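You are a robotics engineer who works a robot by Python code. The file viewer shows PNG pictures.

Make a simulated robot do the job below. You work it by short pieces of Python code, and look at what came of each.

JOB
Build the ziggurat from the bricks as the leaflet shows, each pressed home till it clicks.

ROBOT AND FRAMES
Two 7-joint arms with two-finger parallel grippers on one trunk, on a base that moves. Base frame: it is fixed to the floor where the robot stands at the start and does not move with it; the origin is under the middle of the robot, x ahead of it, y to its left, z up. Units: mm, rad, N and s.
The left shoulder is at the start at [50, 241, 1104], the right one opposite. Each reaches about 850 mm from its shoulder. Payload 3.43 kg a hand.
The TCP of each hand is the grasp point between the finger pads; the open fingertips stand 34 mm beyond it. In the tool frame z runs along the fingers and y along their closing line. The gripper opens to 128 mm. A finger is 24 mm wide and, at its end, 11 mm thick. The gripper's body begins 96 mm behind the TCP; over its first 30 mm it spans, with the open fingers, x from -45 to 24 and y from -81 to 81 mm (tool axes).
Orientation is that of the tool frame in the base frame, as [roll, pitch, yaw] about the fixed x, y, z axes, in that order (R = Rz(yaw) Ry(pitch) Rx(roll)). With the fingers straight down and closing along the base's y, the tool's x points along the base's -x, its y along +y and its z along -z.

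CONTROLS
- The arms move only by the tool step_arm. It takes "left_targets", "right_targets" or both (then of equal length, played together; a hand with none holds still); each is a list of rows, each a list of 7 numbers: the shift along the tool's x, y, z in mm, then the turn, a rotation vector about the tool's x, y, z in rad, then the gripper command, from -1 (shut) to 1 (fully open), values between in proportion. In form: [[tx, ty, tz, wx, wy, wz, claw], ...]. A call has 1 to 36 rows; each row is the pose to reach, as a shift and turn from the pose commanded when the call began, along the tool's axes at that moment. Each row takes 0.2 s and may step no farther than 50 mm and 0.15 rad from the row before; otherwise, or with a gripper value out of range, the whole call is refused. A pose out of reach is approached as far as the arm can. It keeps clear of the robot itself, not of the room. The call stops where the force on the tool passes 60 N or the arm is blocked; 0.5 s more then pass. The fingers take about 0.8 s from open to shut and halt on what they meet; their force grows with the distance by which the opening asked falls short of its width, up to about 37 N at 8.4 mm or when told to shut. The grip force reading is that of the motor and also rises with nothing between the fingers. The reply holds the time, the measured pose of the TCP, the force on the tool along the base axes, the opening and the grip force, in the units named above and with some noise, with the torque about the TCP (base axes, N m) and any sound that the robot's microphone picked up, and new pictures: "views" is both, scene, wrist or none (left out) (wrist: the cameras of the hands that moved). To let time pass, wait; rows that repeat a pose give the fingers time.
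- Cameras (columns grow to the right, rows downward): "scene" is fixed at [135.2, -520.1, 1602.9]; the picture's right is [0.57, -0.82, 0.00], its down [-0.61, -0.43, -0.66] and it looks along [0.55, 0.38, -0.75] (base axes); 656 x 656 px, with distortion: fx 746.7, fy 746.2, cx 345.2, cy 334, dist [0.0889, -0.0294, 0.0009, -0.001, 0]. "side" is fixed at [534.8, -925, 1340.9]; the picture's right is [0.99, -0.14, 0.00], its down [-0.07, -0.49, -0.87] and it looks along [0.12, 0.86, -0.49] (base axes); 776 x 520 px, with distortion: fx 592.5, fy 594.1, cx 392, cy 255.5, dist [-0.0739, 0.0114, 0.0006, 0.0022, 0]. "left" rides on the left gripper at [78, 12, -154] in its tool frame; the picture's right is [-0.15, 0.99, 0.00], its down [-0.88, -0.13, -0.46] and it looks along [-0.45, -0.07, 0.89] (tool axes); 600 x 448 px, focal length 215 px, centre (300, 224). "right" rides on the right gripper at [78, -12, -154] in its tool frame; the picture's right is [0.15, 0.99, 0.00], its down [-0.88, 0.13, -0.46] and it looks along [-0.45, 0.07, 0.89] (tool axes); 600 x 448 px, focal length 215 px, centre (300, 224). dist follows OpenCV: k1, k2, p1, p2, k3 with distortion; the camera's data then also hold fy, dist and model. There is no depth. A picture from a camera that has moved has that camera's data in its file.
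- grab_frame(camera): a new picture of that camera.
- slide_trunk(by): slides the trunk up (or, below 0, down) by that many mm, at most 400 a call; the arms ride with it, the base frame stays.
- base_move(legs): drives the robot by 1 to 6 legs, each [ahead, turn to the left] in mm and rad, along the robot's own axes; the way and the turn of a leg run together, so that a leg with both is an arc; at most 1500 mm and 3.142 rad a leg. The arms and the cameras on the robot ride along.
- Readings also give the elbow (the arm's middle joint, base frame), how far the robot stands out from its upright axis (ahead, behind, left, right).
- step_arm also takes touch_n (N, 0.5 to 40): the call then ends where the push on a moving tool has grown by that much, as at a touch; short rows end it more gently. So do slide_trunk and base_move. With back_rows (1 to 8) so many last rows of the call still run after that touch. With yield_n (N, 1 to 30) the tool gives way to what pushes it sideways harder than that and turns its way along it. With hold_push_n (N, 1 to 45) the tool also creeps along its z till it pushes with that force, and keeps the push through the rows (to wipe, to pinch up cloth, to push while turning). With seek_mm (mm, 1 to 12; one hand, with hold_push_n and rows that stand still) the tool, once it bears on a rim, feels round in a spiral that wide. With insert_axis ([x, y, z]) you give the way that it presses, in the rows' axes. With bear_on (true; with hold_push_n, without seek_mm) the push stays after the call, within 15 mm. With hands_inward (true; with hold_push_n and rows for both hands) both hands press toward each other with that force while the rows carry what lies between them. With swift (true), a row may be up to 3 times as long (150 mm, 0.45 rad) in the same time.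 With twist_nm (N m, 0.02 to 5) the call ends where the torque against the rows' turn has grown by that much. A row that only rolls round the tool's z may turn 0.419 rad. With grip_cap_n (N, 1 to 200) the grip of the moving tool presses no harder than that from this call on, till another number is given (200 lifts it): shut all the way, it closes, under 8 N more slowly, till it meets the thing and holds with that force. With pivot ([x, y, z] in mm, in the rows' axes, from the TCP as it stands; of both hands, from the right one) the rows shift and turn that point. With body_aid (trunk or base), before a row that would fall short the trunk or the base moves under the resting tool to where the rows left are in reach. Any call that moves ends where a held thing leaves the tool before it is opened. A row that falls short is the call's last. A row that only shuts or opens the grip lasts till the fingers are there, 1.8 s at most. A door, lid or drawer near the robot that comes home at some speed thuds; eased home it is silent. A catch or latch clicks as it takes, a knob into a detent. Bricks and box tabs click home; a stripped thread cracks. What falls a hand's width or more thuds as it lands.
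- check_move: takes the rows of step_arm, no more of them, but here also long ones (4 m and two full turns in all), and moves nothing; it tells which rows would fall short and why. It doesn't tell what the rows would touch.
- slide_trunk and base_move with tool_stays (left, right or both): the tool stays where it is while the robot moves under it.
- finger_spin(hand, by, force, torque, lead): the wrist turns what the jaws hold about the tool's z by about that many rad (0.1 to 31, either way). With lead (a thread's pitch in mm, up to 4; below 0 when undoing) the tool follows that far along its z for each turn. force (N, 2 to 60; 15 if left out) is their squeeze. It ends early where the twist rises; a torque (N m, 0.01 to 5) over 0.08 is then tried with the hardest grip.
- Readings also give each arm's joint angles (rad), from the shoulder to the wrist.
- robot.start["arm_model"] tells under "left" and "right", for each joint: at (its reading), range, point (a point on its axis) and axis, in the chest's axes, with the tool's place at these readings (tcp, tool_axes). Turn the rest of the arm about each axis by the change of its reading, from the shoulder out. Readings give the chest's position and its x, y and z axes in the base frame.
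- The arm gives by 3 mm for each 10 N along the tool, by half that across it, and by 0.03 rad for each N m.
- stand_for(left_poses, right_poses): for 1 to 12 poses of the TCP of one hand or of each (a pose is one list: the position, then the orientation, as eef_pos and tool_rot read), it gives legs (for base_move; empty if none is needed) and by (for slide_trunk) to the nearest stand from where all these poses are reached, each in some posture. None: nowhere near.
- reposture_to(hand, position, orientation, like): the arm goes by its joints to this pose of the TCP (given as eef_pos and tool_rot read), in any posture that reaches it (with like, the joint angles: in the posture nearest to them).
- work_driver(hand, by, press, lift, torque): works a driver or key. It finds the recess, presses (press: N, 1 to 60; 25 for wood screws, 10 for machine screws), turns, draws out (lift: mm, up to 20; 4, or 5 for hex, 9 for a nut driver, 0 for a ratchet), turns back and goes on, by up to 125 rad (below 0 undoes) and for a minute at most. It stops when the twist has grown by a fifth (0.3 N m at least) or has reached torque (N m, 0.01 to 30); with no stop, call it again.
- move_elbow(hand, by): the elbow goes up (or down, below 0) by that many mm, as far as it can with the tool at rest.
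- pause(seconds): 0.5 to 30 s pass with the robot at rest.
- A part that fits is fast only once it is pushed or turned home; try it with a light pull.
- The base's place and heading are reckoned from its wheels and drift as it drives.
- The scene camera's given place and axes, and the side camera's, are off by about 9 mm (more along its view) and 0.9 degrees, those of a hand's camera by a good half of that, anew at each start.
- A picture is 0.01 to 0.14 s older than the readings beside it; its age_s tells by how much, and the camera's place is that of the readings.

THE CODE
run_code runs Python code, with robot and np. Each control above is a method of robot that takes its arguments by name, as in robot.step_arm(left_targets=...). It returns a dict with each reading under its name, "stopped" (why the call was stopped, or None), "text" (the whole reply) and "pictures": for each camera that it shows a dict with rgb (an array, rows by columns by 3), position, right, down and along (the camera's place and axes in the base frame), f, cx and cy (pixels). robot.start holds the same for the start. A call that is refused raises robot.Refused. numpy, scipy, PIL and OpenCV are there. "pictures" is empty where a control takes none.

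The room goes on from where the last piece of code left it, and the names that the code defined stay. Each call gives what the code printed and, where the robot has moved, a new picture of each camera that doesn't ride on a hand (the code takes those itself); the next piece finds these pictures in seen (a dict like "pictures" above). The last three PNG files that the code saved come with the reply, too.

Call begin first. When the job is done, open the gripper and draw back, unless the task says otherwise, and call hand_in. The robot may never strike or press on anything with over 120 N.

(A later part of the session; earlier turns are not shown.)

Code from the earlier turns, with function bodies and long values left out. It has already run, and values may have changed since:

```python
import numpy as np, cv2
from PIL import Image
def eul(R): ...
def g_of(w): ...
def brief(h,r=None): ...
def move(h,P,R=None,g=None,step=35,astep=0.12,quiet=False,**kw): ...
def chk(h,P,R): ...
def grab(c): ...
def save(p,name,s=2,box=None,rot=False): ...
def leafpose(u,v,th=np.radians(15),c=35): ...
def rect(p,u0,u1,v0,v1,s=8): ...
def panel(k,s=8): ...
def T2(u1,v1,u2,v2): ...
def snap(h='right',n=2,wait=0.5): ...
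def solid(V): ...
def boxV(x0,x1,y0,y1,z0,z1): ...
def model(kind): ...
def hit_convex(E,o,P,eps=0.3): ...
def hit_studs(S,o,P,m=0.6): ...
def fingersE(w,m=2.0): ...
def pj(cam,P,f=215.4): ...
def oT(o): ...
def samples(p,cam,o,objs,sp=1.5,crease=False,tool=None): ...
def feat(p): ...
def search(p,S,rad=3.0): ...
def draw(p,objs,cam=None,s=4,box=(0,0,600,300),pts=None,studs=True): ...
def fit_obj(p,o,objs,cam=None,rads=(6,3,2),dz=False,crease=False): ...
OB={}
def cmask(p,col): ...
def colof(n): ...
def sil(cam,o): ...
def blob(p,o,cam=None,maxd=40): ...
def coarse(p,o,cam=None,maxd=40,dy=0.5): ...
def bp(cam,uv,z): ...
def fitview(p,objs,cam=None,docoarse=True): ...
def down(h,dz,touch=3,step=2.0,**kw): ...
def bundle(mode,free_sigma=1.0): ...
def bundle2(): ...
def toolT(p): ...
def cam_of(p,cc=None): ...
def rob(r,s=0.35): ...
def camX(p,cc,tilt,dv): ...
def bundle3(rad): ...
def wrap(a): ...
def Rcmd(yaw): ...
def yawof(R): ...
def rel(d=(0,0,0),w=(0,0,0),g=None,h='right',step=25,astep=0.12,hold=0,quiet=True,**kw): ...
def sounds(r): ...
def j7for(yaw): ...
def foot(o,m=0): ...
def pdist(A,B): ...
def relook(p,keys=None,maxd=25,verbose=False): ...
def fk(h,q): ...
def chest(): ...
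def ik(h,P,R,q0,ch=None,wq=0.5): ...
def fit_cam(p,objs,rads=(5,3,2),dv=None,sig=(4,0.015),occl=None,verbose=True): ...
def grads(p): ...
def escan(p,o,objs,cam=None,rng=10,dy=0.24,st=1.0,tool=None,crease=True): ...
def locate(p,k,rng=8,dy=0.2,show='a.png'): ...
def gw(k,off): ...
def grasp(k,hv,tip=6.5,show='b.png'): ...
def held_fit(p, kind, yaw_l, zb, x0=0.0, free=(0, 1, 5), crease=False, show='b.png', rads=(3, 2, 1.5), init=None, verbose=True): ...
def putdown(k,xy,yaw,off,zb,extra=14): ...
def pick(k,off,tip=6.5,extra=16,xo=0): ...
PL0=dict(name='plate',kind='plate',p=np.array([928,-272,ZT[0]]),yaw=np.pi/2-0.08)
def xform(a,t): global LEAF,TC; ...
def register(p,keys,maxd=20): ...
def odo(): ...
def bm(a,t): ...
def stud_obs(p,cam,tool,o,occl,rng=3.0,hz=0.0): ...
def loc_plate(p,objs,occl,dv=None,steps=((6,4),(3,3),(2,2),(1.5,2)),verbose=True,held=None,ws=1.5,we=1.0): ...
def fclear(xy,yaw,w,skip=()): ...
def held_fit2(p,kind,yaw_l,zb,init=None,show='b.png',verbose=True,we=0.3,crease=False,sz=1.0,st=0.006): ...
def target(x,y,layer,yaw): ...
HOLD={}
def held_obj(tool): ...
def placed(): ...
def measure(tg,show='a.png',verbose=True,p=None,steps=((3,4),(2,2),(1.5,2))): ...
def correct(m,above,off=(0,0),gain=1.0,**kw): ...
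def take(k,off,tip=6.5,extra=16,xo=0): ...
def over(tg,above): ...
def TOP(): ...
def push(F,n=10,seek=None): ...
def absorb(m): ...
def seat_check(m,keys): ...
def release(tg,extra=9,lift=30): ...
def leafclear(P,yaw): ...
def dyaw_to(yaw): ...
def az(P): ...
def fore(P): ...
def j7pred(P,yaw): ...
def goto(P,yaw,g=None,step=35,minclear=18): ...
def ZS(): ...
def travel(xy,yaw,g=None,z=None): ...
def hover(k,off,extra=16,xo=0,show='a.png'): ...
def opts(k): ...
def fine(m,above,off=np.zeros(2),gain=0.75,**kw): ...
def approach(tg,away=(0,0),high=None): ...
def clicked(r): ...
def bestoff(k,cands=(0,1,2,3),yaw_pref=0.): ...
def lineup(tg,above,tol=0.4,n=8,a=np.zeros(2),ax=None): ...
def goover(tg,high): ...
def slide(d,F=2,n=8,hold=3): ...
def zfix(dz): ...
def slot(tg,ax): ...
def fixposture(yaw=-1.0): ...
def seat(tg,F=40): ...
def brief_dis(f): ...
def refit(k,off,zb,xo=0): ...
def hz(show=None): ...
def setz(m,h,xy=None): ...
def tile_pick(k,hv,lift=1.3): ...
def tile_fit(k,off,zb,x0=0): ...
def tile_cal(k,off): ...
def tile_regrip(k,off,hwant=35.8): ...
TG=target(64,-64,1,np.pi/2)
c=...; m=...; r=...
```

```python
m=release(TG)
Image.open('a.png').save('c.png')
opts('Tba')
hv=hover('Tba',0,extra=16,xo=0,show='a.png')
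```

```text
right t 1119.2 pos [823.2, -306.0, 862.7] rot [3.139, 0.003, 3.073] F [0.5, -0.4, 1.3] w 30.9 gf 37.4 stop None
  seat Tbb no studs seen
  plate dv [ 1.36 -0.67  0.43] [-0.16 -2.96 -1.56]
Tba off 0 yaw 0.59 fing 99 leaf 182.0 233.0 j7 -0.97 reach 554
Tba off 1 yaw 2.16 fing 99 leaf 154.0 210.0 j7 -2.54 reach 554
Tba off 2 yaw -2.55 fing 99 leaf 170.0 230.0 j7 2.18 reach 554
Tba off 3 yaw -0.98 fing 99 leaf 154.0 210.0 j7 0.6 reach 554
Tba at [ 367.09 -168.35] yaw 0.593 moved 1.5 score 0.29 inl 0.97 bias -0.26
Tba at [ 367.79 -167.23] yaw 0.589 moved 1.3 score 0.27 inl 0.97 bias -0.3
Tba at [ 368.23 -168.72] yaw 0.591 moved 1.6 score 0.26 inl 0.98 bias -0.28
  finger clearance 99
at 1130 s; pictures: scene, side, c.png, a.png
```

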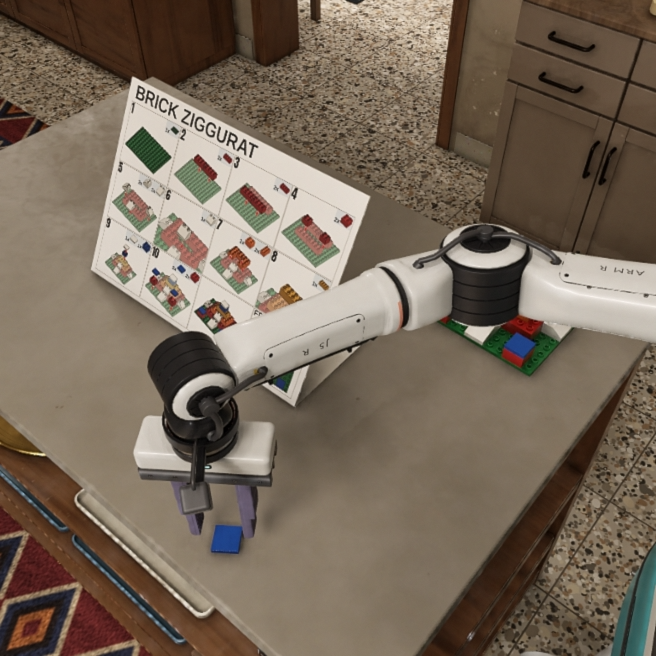

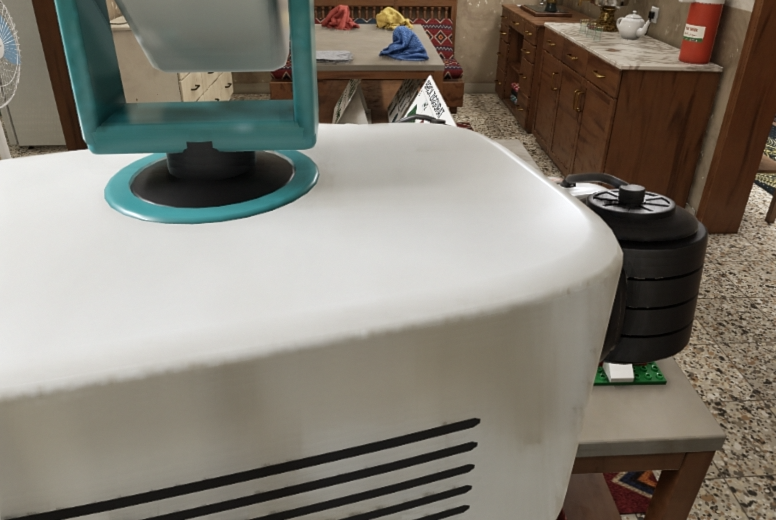

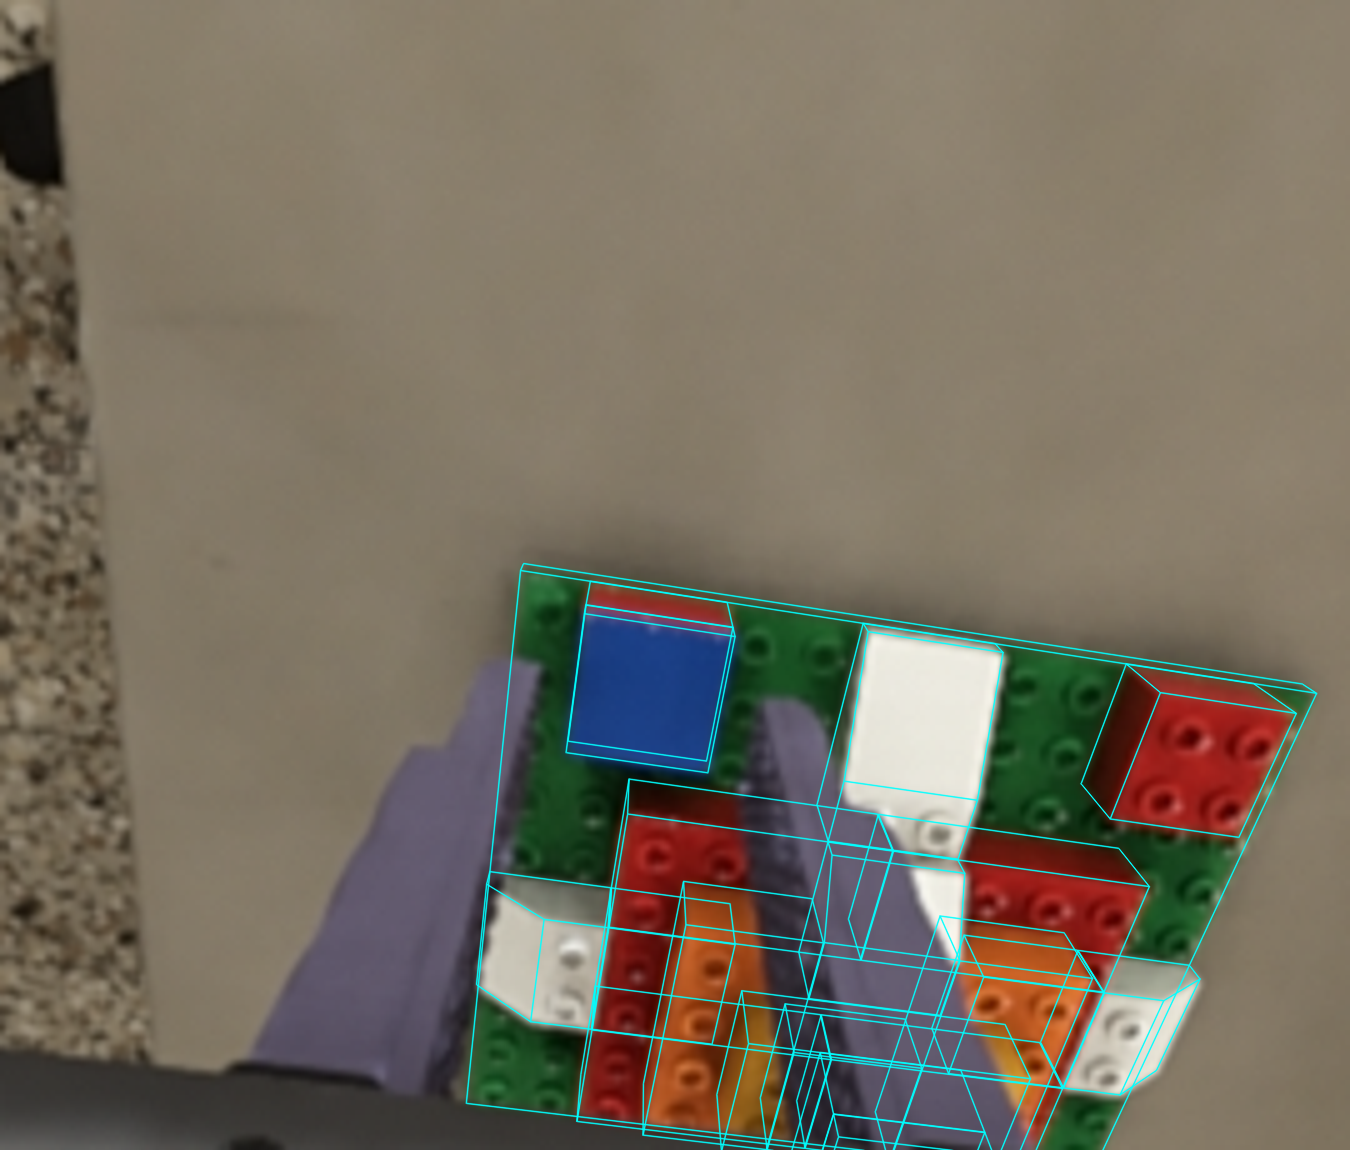

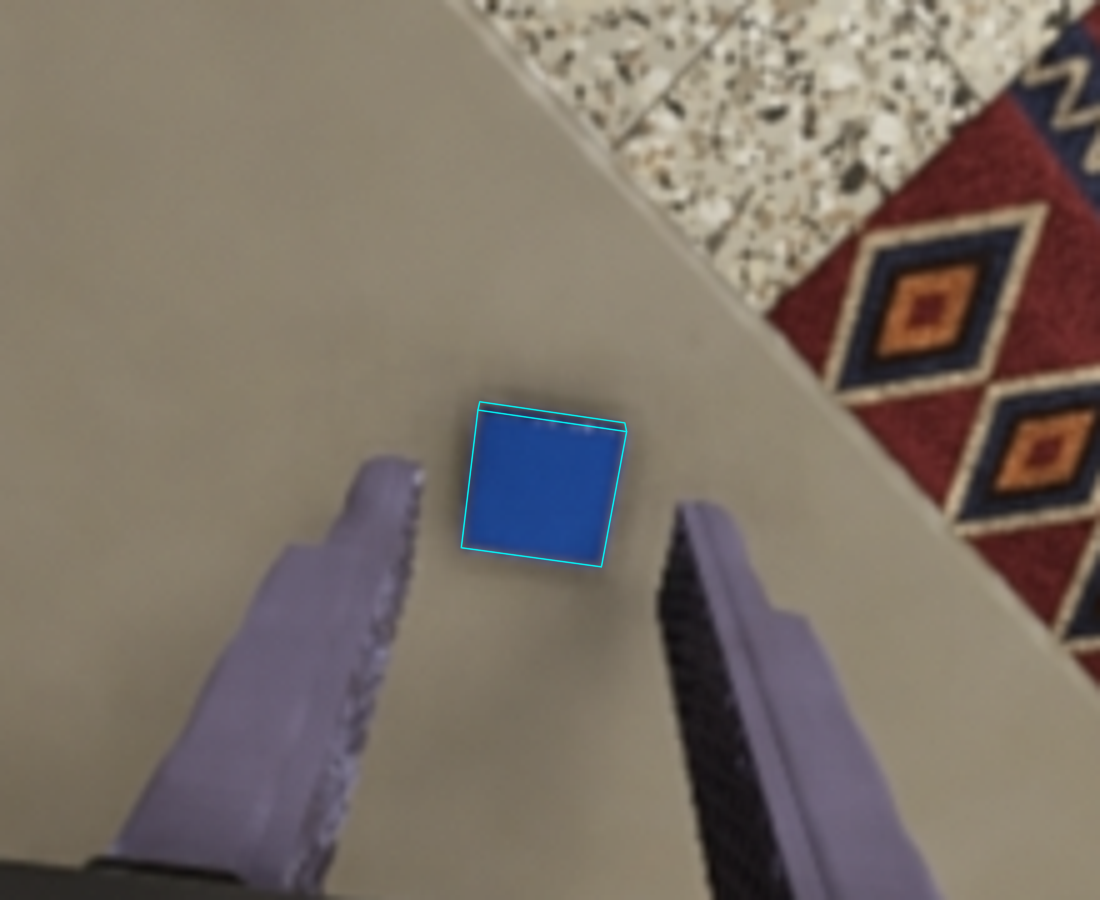

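```python
zb=tile_pick('Tba',hv);print(zb)
p=tile_fit('Tba',0,zb)
travel((720,-290),0.1);travel((800,-200),0.1)
m,h=tile_cal('Tba',0)
```

```text
right t 1134.3 pos [369.2, -169.1, 834.3] rot [-3.14, -0.001, -2.57] F [0.7, -0.8, 0.7] w 47.5 gf 0.0 stop stopped in row 10 (right hand): the force on the tool changed by as much as was asked; the commanded pose now lies on the row's line, as far along as the tool got
right t 1136.2 pos [368.9, -168.2, 835.2] rot [-3.139, 0.001, -2.568] F [-0.4, 0.5, -1.0] w 30.8 gf 37.3 stop None
  z touch 834.3 z grip 835.2
right t 1138.5 pos [368.2, -169.2, 886.3] rot [-3.139, 0.0, -2.57] F [0.0, -0.5, 0.4] w 30.8 gf 36.5 stop None
-34.90000000000009
  held xyz [ -0.26   0.64 -34.9 ] rot [-0.02  0.07  9.82] bias -0.34 edges 67 0.17 studs 0 
  w 30.8
  h 66.52121333718094
right t 1151.8 pos [933.0, -85.5, 834.8] rot [3.142, -0.002, -3.035] F [0.5, 0.3, 0.4] w 30.8 gf 36.8 stop stopped in row 13 (right hand): the force on the tool changed by as much as was asked; the commanded pose now lies on the row's line, as far along as the tool got
  touch h 34.650866505546674 studs 42 0.09608719205917993 stopped True
right t 1153.5 pos [933.0, -85.5, 834.7] rot [3.142, -0.002, -3.037] F [0.0, 0.5, 3.1] w 30.8 gf 37.0 stop None
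  pushed h 34.5765811258176 studs 42 0.10835413056351939
at 1154 s; pictures: scene, side, b.png
```

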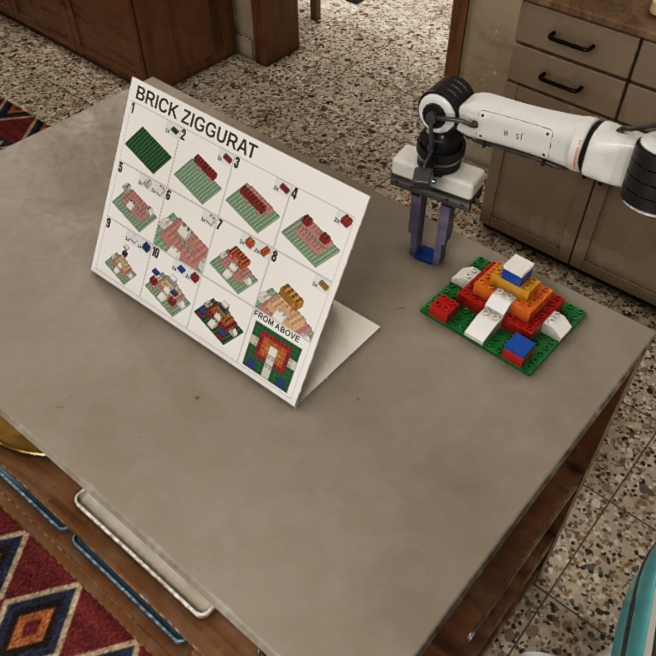

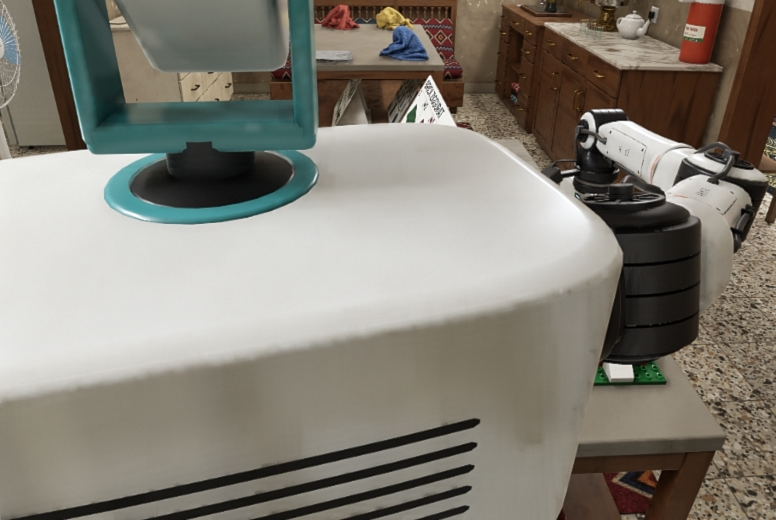

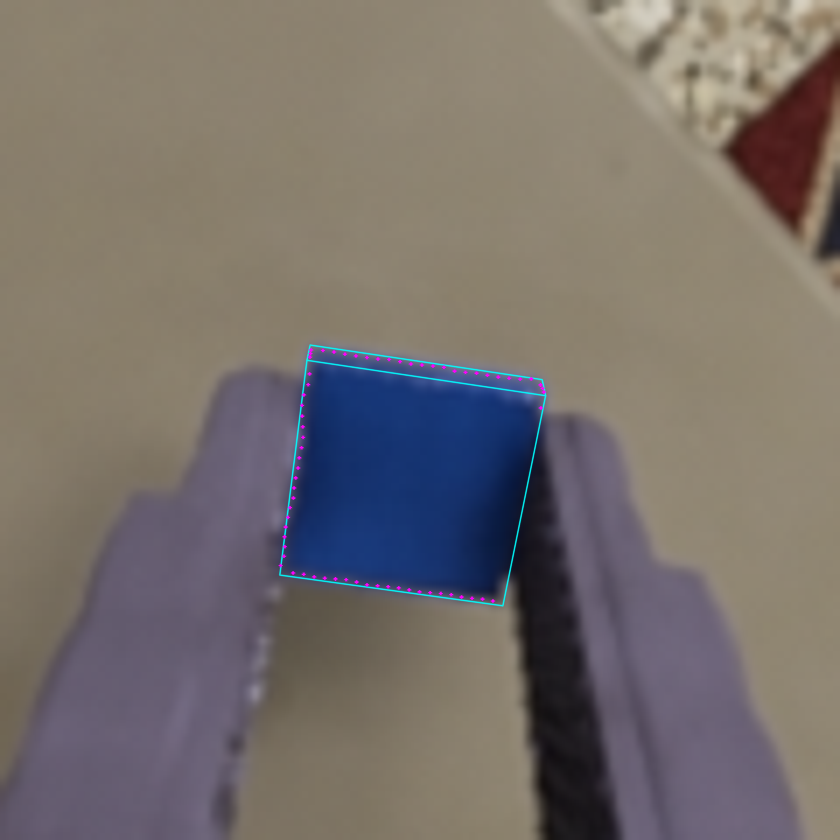

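```python
p=tile_regrip('Tba',0)
HOLD['x'][1]=0.5*(HOLD['x'][1]+0.65)
TG0=target(-64,-64,1,np.pi/2);TG=(TG0[0]+np.array([0.5,0.05,0]),TG0[1])
m=approach(TG,high=18);m=measure(TG)
```

```text
vis z over table 33.7 reading 33.1 studs 42 0.1 xy [928.12 -84.38]
  vis z over table 35.1 reading 35.4 studs 42 0.11 xy [927.95 -84.41]
  vis z over table 35.86 reading 35.5 studs 44 0.1 xy [927.92 -85.23]
right t 1159.5 pos [932.5, -87.5, 835.9] rot [3.142, -0.002, -3.037] F [0.1, 0.5, 0.9] w 30.8 gf 36.3 stop None
  vis z over table 35.86 reading 35.5 studs 44 0.11 xy [927.93 -85.25]
  held xyz [ -0.47   0.32 -35.86] rot [-0.01  0.08 10.39] bias -0.39 edges 64 0.17 studs 0 
  w 30.4
  err [  3.73  -1.49 -95.83] rot [-5.69 -3.18 -4.71] | dv [-1.07 -1.    0.08] [4.92 1.61 5.72] studs 30 0.09 F [-0.41, -0.09, 0.06]
  err [  1.11   1.24 -19.88] rot [ 2.27 -0.32  6.21] | dv [-1.86 -0.75 -0.56] [-4.05 -1.16  0.81] studs 22 0.11 F [0.46, -0.22, -0.04]
  err [  0.34  -0.14 -18.65] rot [-2.41 -0.62  3.42] | dv [-1.98 -0.44  0.51] [ 0.64 -0.88  3.6 ] studs 21 0.13 F [-0.49, 0.04, 0.21]
  err [ 0.3  -1.38 -5.73] rot [ 2.63 -3.28  4.98] | dv [-1.74 -0.42  0.39] [-4.4   1.8   2.04] studs 19 0.1 F [-0.05, 0.15, 0.24]
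  err [ 0.42  0.16 -7.05] rot [-1.27 -2.55  4.13] | dv [-1.48 -0.5  -0.49] [-0.49  1.06  2.89] studs 19 0.1 F [-0.3, -0.4, 0.36]
  err [ 0.5   0.06 -7.06] rot [ 0.48 -5.84  4.92] | dv [-1.35 -0.33 -0.38] [-2.24  4.36  2.11] studs 19 0.1 F [0.0, 0.2, -0.11]
at 1171 s; pictures: scene, side, b.png, a.png
```

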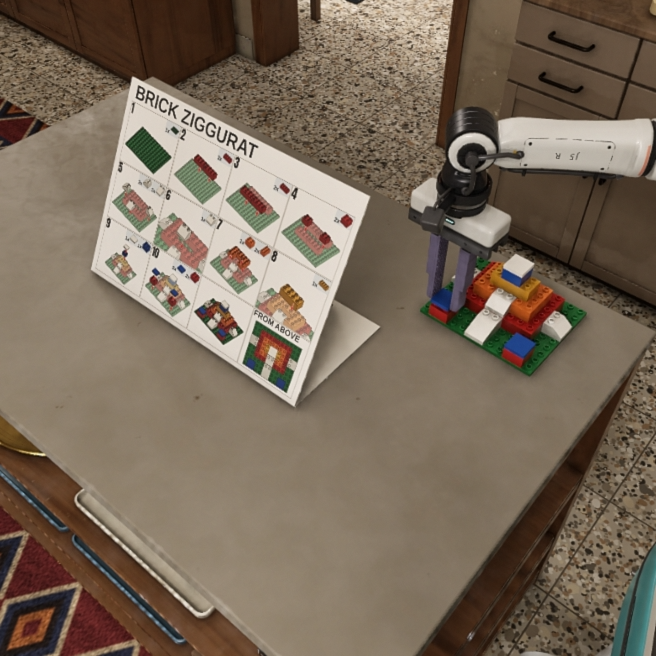

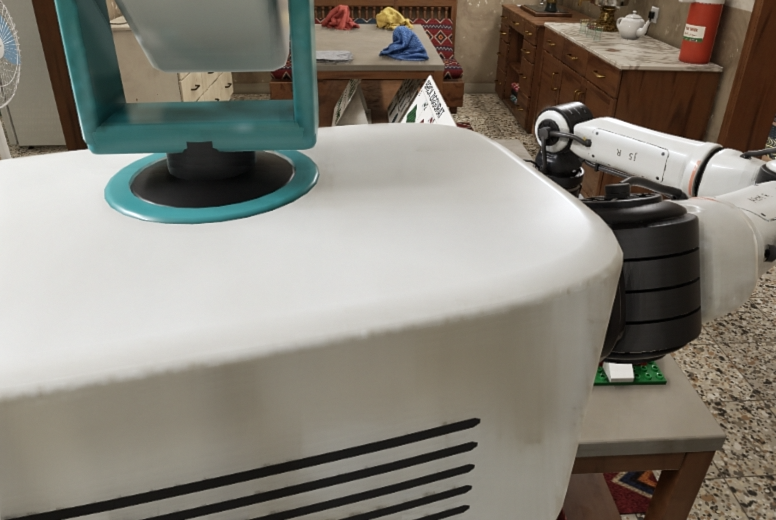

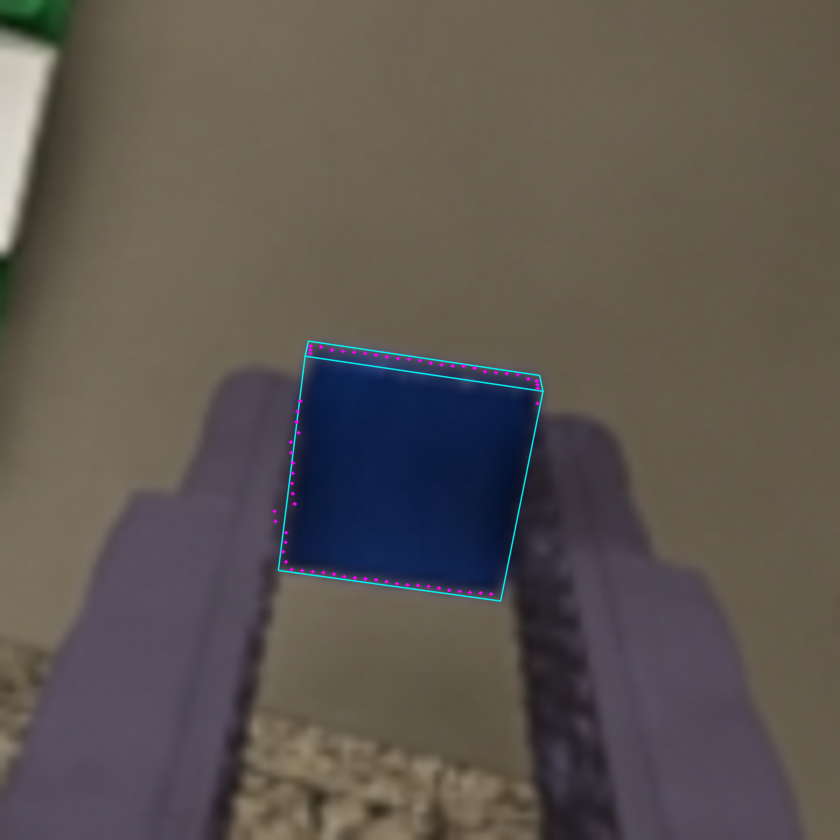

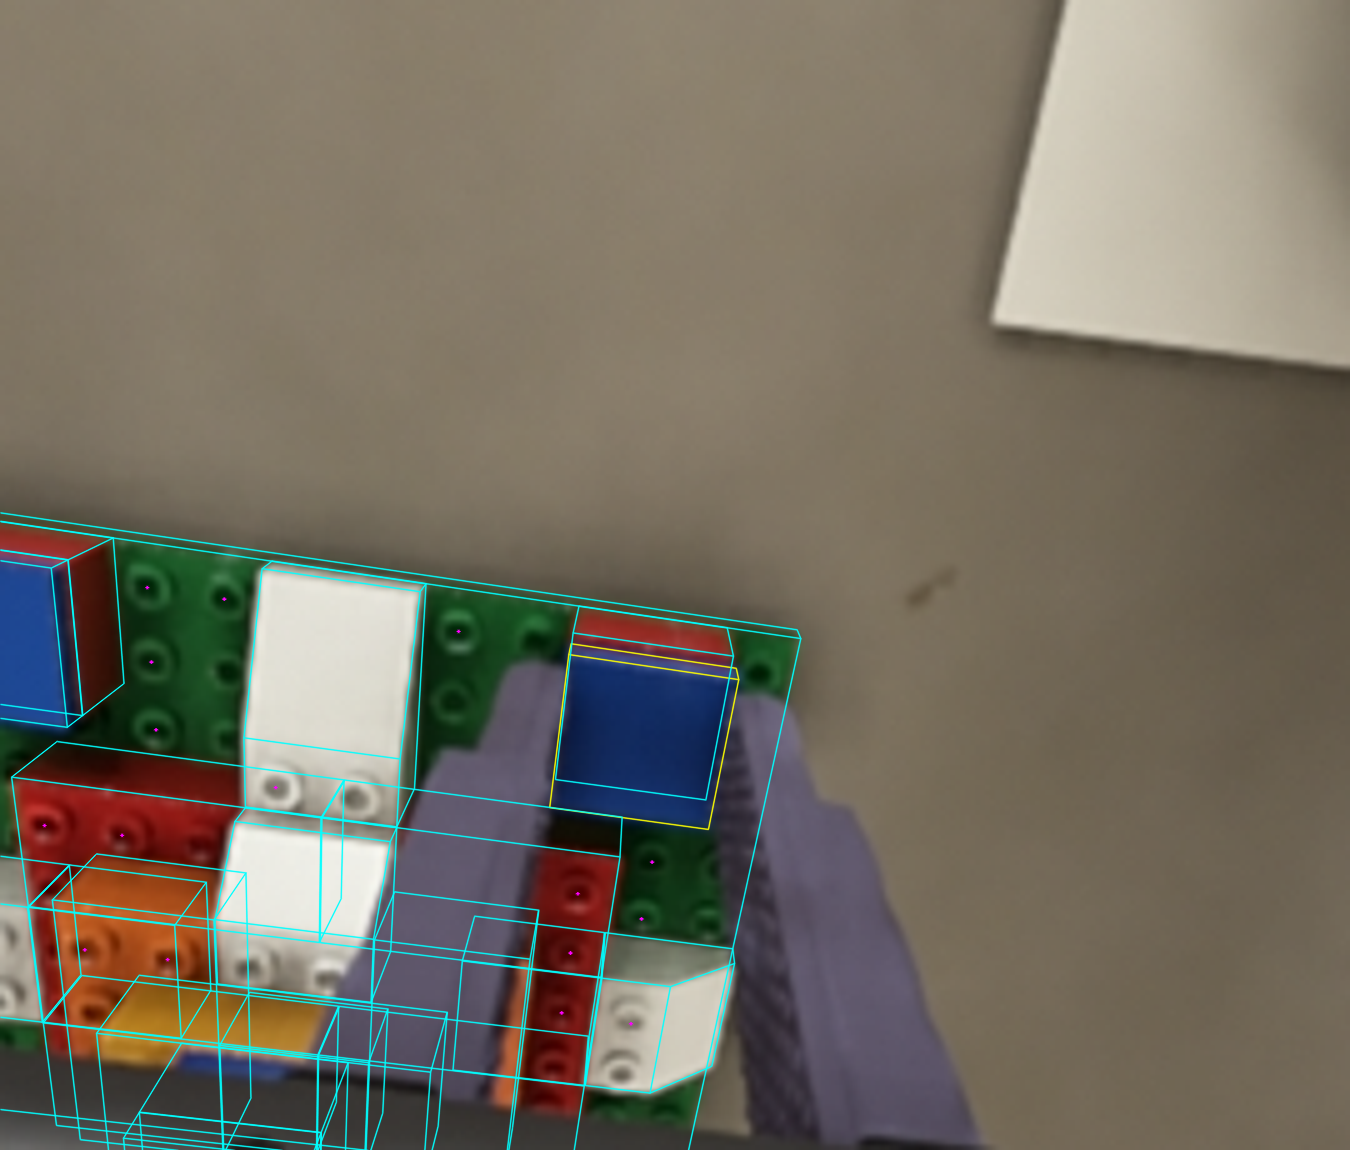

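```python
r=push(5,9);m=measure(TG);c=clicked(r)
if not c and m['d'][2]>-2.9:
    r=push(22,12);m=measure(TG);c=clicked(r)
print(c)
```

```text
right t 1173.3 pos [832.0, -179.0, 864.5] rot [3.138, 0.0, 3.062] F [-0.6, -1.1, 4.0] w 30.4 gf 36.9 stop None
  err [-0.11  0.33 -2.4 ] rot [ 3.01 -1.61  7.53] | dv [-1.89  0.89  0.26] [-5.78  0.22  1.49] studs 20 0.1 F [0.34, -0.14, 5.43]
right t 1176.4 pos [831.2, -176.6, 861.4] rot [3.137, 0.002, 3.063] F [3.2, -3.6, 23.3] w 30.4 gf 36.8 stop None
  >> heard: click
  err [0.16 0.33 0.4 ] rot [-3.99  1.43  4.81] | dv [-1.47 -1.66  0.56] [ 0.38 -0.78  3.2 ] studs 20 0.12 F [1.87, -4.07, 22.77]
True
at 1177 s; pictures: scene, side, a.png
```

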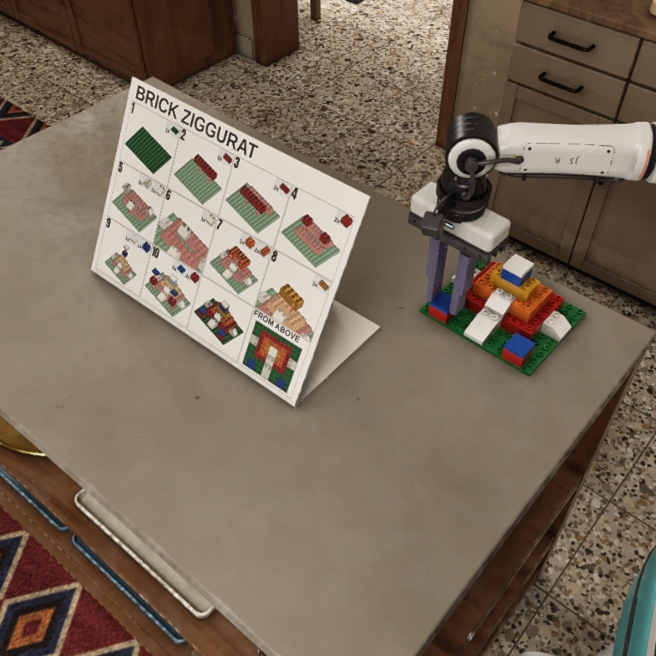

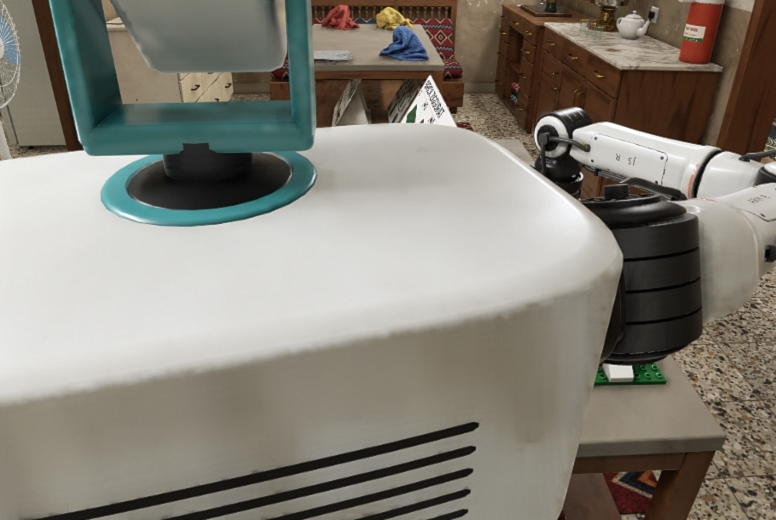

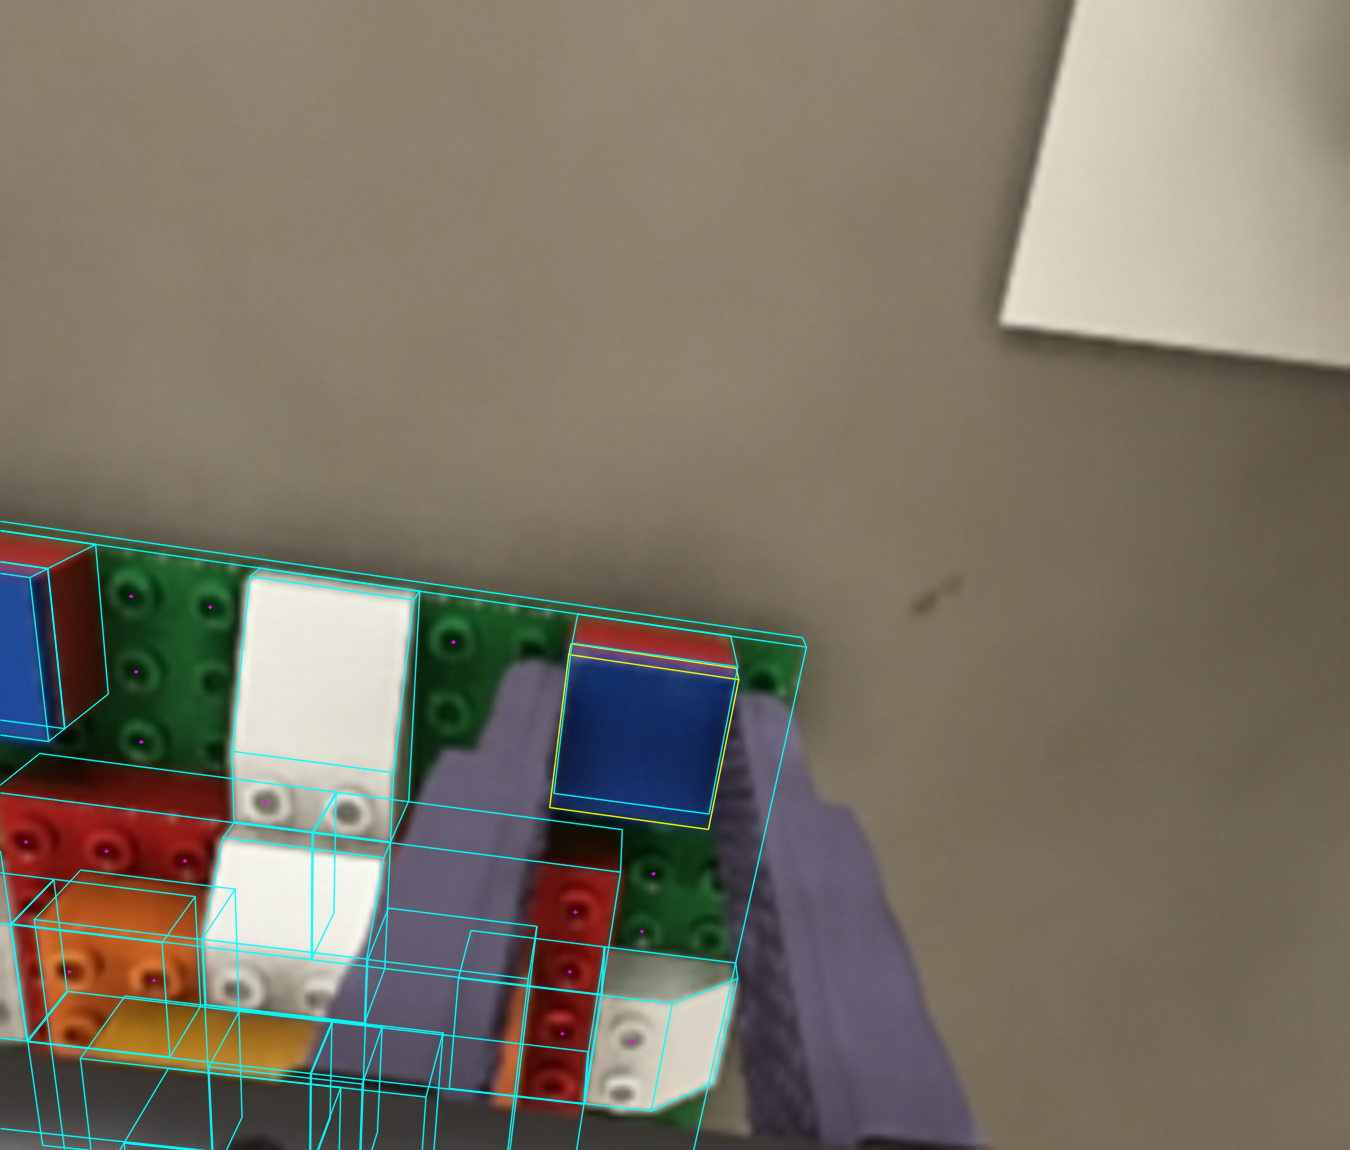

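```python
m=release(TG0)
travel((860,-246),-0.06)
goto([965,-250,965],-0.06,g=1)
m=measure(None,steps=((6,6),(3,3),(1.5,2)),show=None)
print(m['q']['ns'],m['q']['ms'])
seat_check(m,[o['name'] for o in placed()])
p=m['p']
im=Image.fromarray(p['rgb']).crop((170,20,450,300)).resize((1120,1120),Image.BICUBIC);im.save('a.png')
Image.fromarray(draw(p,[PL0]+placed(),cam=m['cam'],s=4,box=(170,20,450,300),studs=False)).save('b.png')
print([k for k,o in OB.items() if not o.get('placed')])
```

```text
right t 1178.8 pos [831.2, -176.4, 861.4] rot [3.14, -0.001, 3.064] F [-0.4, 0.5, 2.1] w 30.4 gf 37.0 stop None
  seat Tba no studs seen
  plate dv [-2.05 -0.32 -0.26] [ 1.99 -4.25  2.97]
59 0.07496719816548136
  seat R4a studs 3 shift [0.04 0.  ] max 0.15 as height -0.04
  seat R4b studs 4 shift [0.01 0.04] max 0.22 as height -0.35
  seat R2a no studs seen
  seat O2 no studs seen
  seat Sa studs 2 shift [-0.17 -0.14] max 0.29 as height 0.43
  seat O4a studs 6 shift [-0.04  0.02] max 0.28 as height -0.23
  seat Tba no studs seen
  seat Y4 studs 2 shift [-0.02  0.08] max 0.16 as height -0.82
  seat S3 studs 2 shift [-0.01 -0.  ] max 0.07 as height 0.06
  seat Tbb no studs seen
  seat R4c studs 2 shift [ 0.07 -0.28] max 0.3 as height 0.99
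  seat R2b studs 1 shift [0.02 0.59] max 0.59 as height -3.48
  seat B2 no studs seen
  seat Sb studs 2 shift [ 0.07 -0.05] max 0.14 as height -2.39
  seat R2c no studs seen
  seat O4b studs 3 shift [0.04 0.08] max 0.22 as height 0.42
  seat R2d no studs seen
  seat R4d studs 1 shift [-0.27 -0.13] max 0.27 as height -0.96
  seat Sc studs 2 shift [-0.1  -0.05] max 0.26 as height -0.26
  seat Tw no studs seen
[]
at 1186 s; pictures: scene, side, a.png, b.png
```

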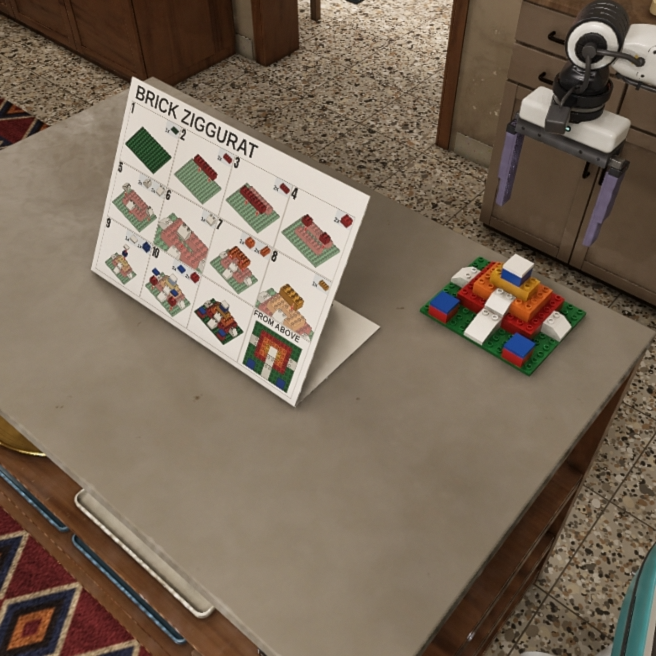

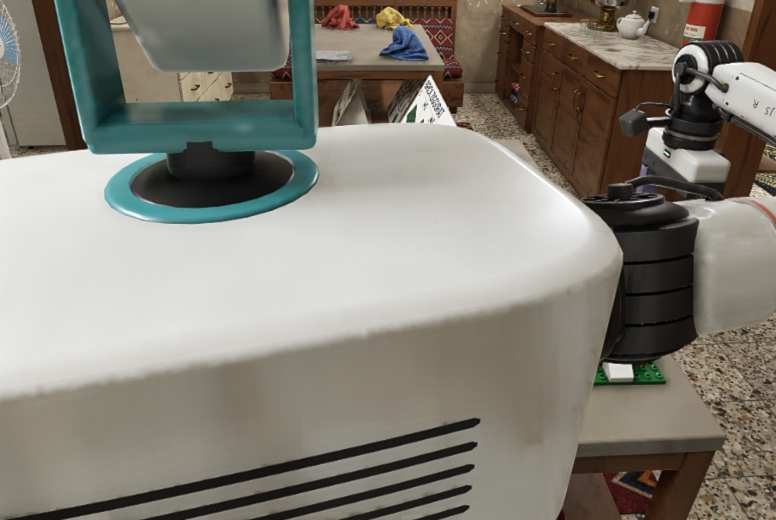

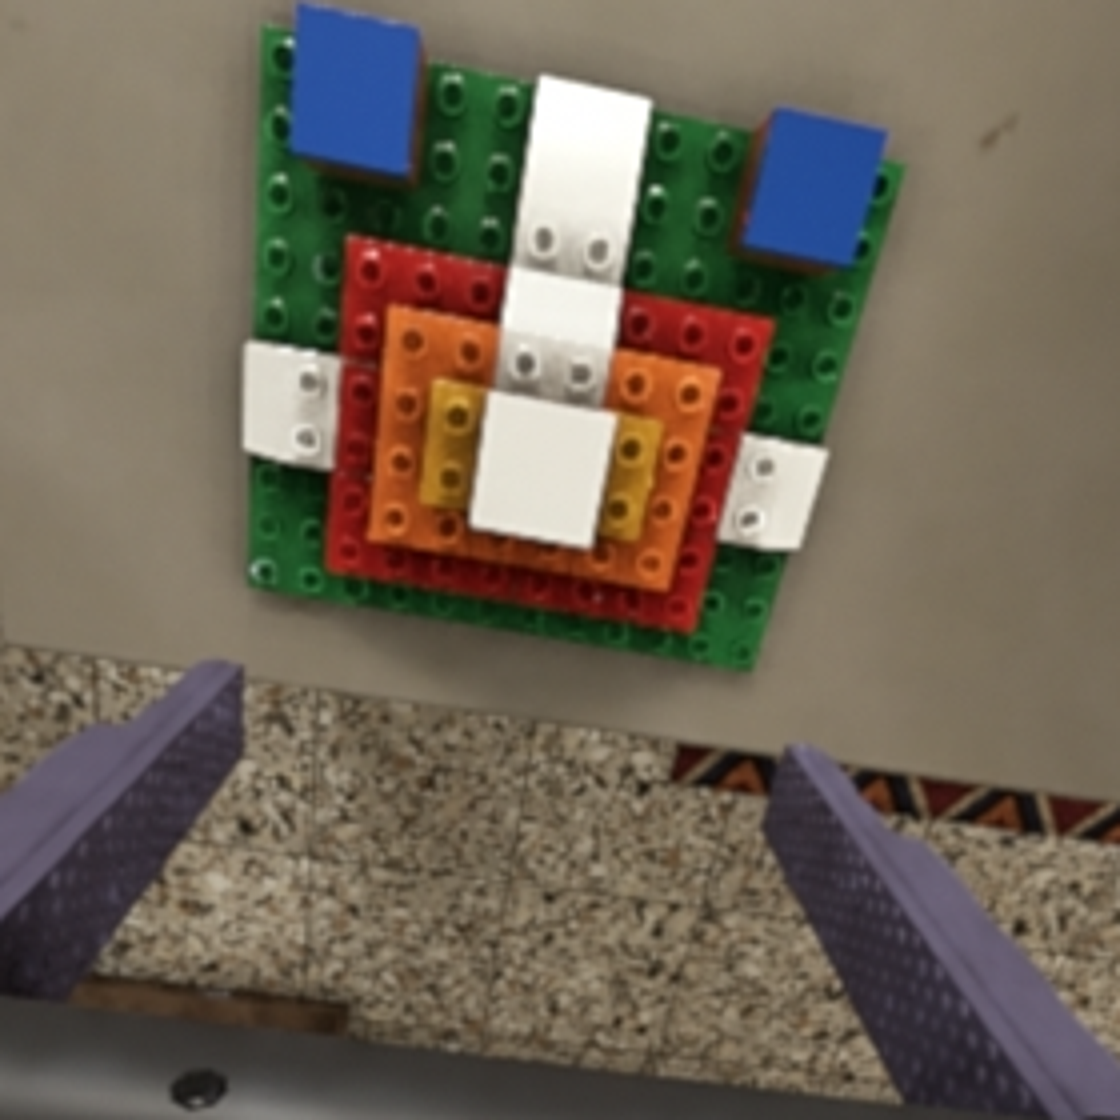

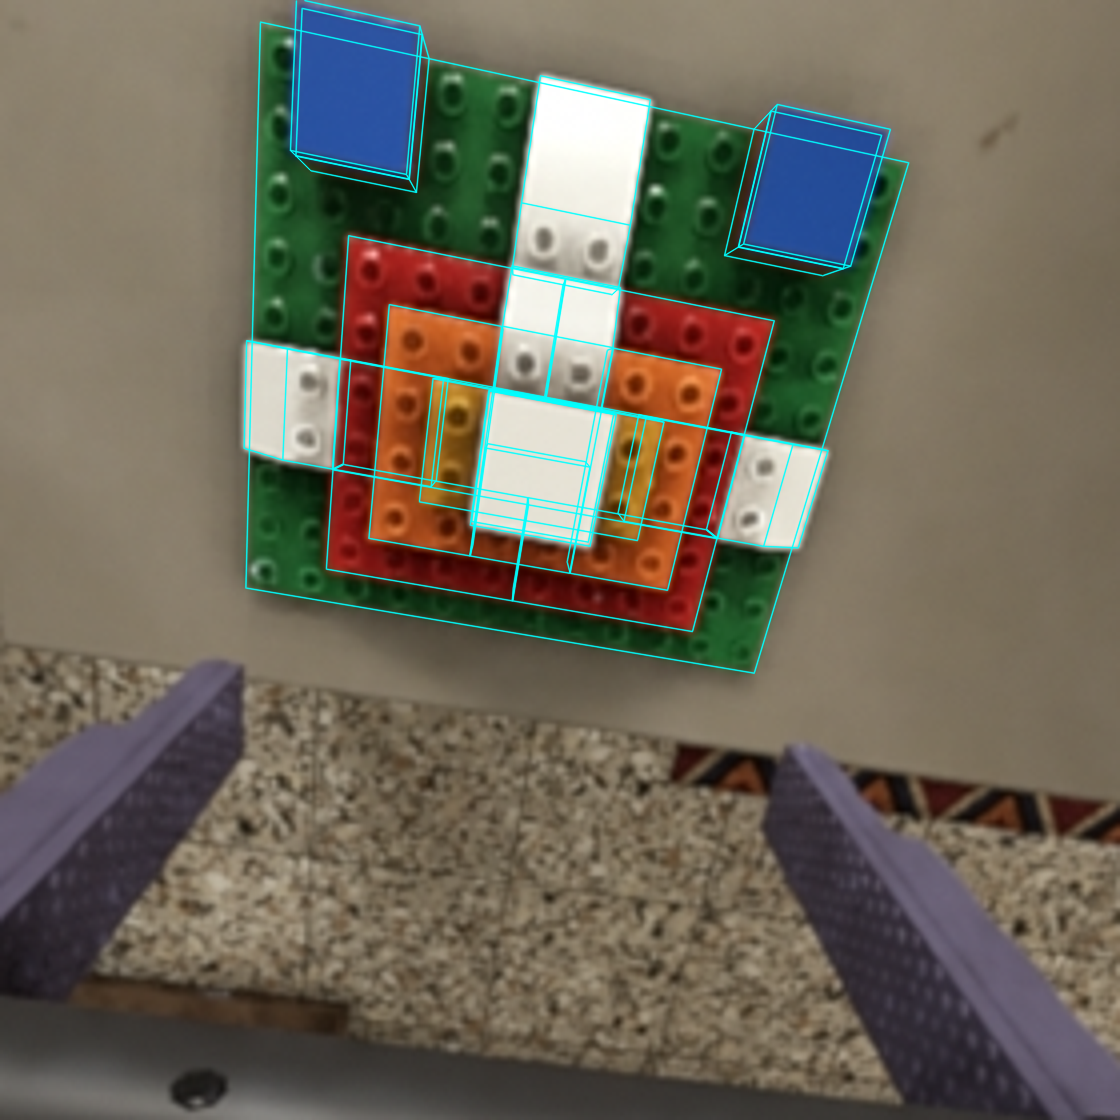

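```python
ims=[]
for xy,yaw in (((950,-75),0.1),((900,-410),-0.1)):
    travel(xy,yaw,g=g_of(40),z=965)
    goto([xy[0],xy[1],900],yaw)
    m=measure(None,steps=((6,6),(3,3),(1.5,2)),show=None,p=snap(n=3))
    print(xy,m['q']['ns'],m['q']['ms'])
    seat_check(m,[o['name'] for o in placed() if o['kind']!='t'])
    box=(0,0,300,260) if xy[1]>-200 else (300,40,600,300)
    ims.append(Image.fromarray(np.uint8(m['p']['rgb'])).crop(box).resize((900,780),Image.BICUBIC))
    rel([0,0,65])
W=Image.new('RGB',(1800,780));W.paste(ims[0],(0,0));W.paste(ims[1],(900,0));W.save('a.png')
import cv2
fr=np.mean([robot.grab_frame(camera='scene')['pictures']['scene']['rgb'].astype(float) for i in range(4)],0)
src=np.float32([[132,77],[370,197],[297,405],[91,270]]);dst=np.float32([[0,0],[1680,0],[1680,1220],[0,1220]])
Image.fromarray(np.uint8(np.clip(cv2.warpPerspective(fr,cv2.getPerspectiveTransform(src,dst),(1680,1220),flags=cv2.INTER_CUBIC),0,255))).save('b.png')
```

```text
(950, -75) 47 0.09844904206129002
  seat R4a studs 4 shift [-0.05 -0.08] max 0.25 as height 0.16
  seat R4b studs 2 shift [-0.01 -0.02] max 0.14 as height 0.02
  seat R2a no studs seen
  seat O2 no studs seen
  seat Sa no studs seen
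  seat O4a studs 2 shift [-0.02  0.12] max 0.17 as height -0.14
  seat Y4 studs 2 shift [-0.05  0.22] max 0.23 as height -0.31
  seat S3 studs 2 shift [-0.04 -0.06] max 0.08 as height 0.1
  seat R4c no studs seen
  seat R2b no studs seen
  seat B2 no studs seen
  seat Sb studs 2 shift [-0.05 -0.06] max 0.17 as height 0.06
  seat R2c no studs seen
  seat O4b studs 5 shift [0.02 0.04] max 0.15 as height -0.04
  seat R2d studs 2 shift [ 0.13 -0.02] max 0.26 as height 0.13
  seat R4d studs 2 shift [0.01 0.13] max 0.22 as height -0.18
  seat Sc studs 2 shift [ 0.02 -0.07] max 0.25 as height 0.2
(900, -410) 47 0.07302151277681901
  seat R4a studs 2 shift [ 0.1 -0.1] max 0.18 as height -0.08
  seat R4b studs 4 shift [ 0.05 -0.06] max 0.22 as height -0.06
  seat R2a no studs seen
  seat O2 no studs seen
  seat Sa studs 2 shift [0.06 0.16] max 0.26 as height 0.29
  seat O4a studs 5 shift [-0.02 -0.03] max 0.36 as height -0.03
  seat Y4 studs 2 shift [-0.08 -0.07] max 0.21 as height -0.11
  seat S3 studs 2 shift [-0.06  0.01] max 0.1 as height -0.01
  seat R4c studs 2 shift [-0.15  0.09] max 0.19 as height -0.07
  seat R2b studs 2 shift [ 0.09 -0.06] max 0.13 as height 0.01
  seat B2 no studs seen
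  seat Sb studs 2 shift [-0.07 -0.02] max 0.24 as height -0.06
  seat R2c no studs seen
  seat O4b studs 2 shift [-0.07  0.05] max 0.15 as height 0.02
  seat R2d no studs seen
  seat R4d no studs seen
  seat Sc studs 1 shift [ 0.15 -0.2 ] max 0.2 as height -0.12
at 1195 s; pictures: scene, side, a.png, b.png
```

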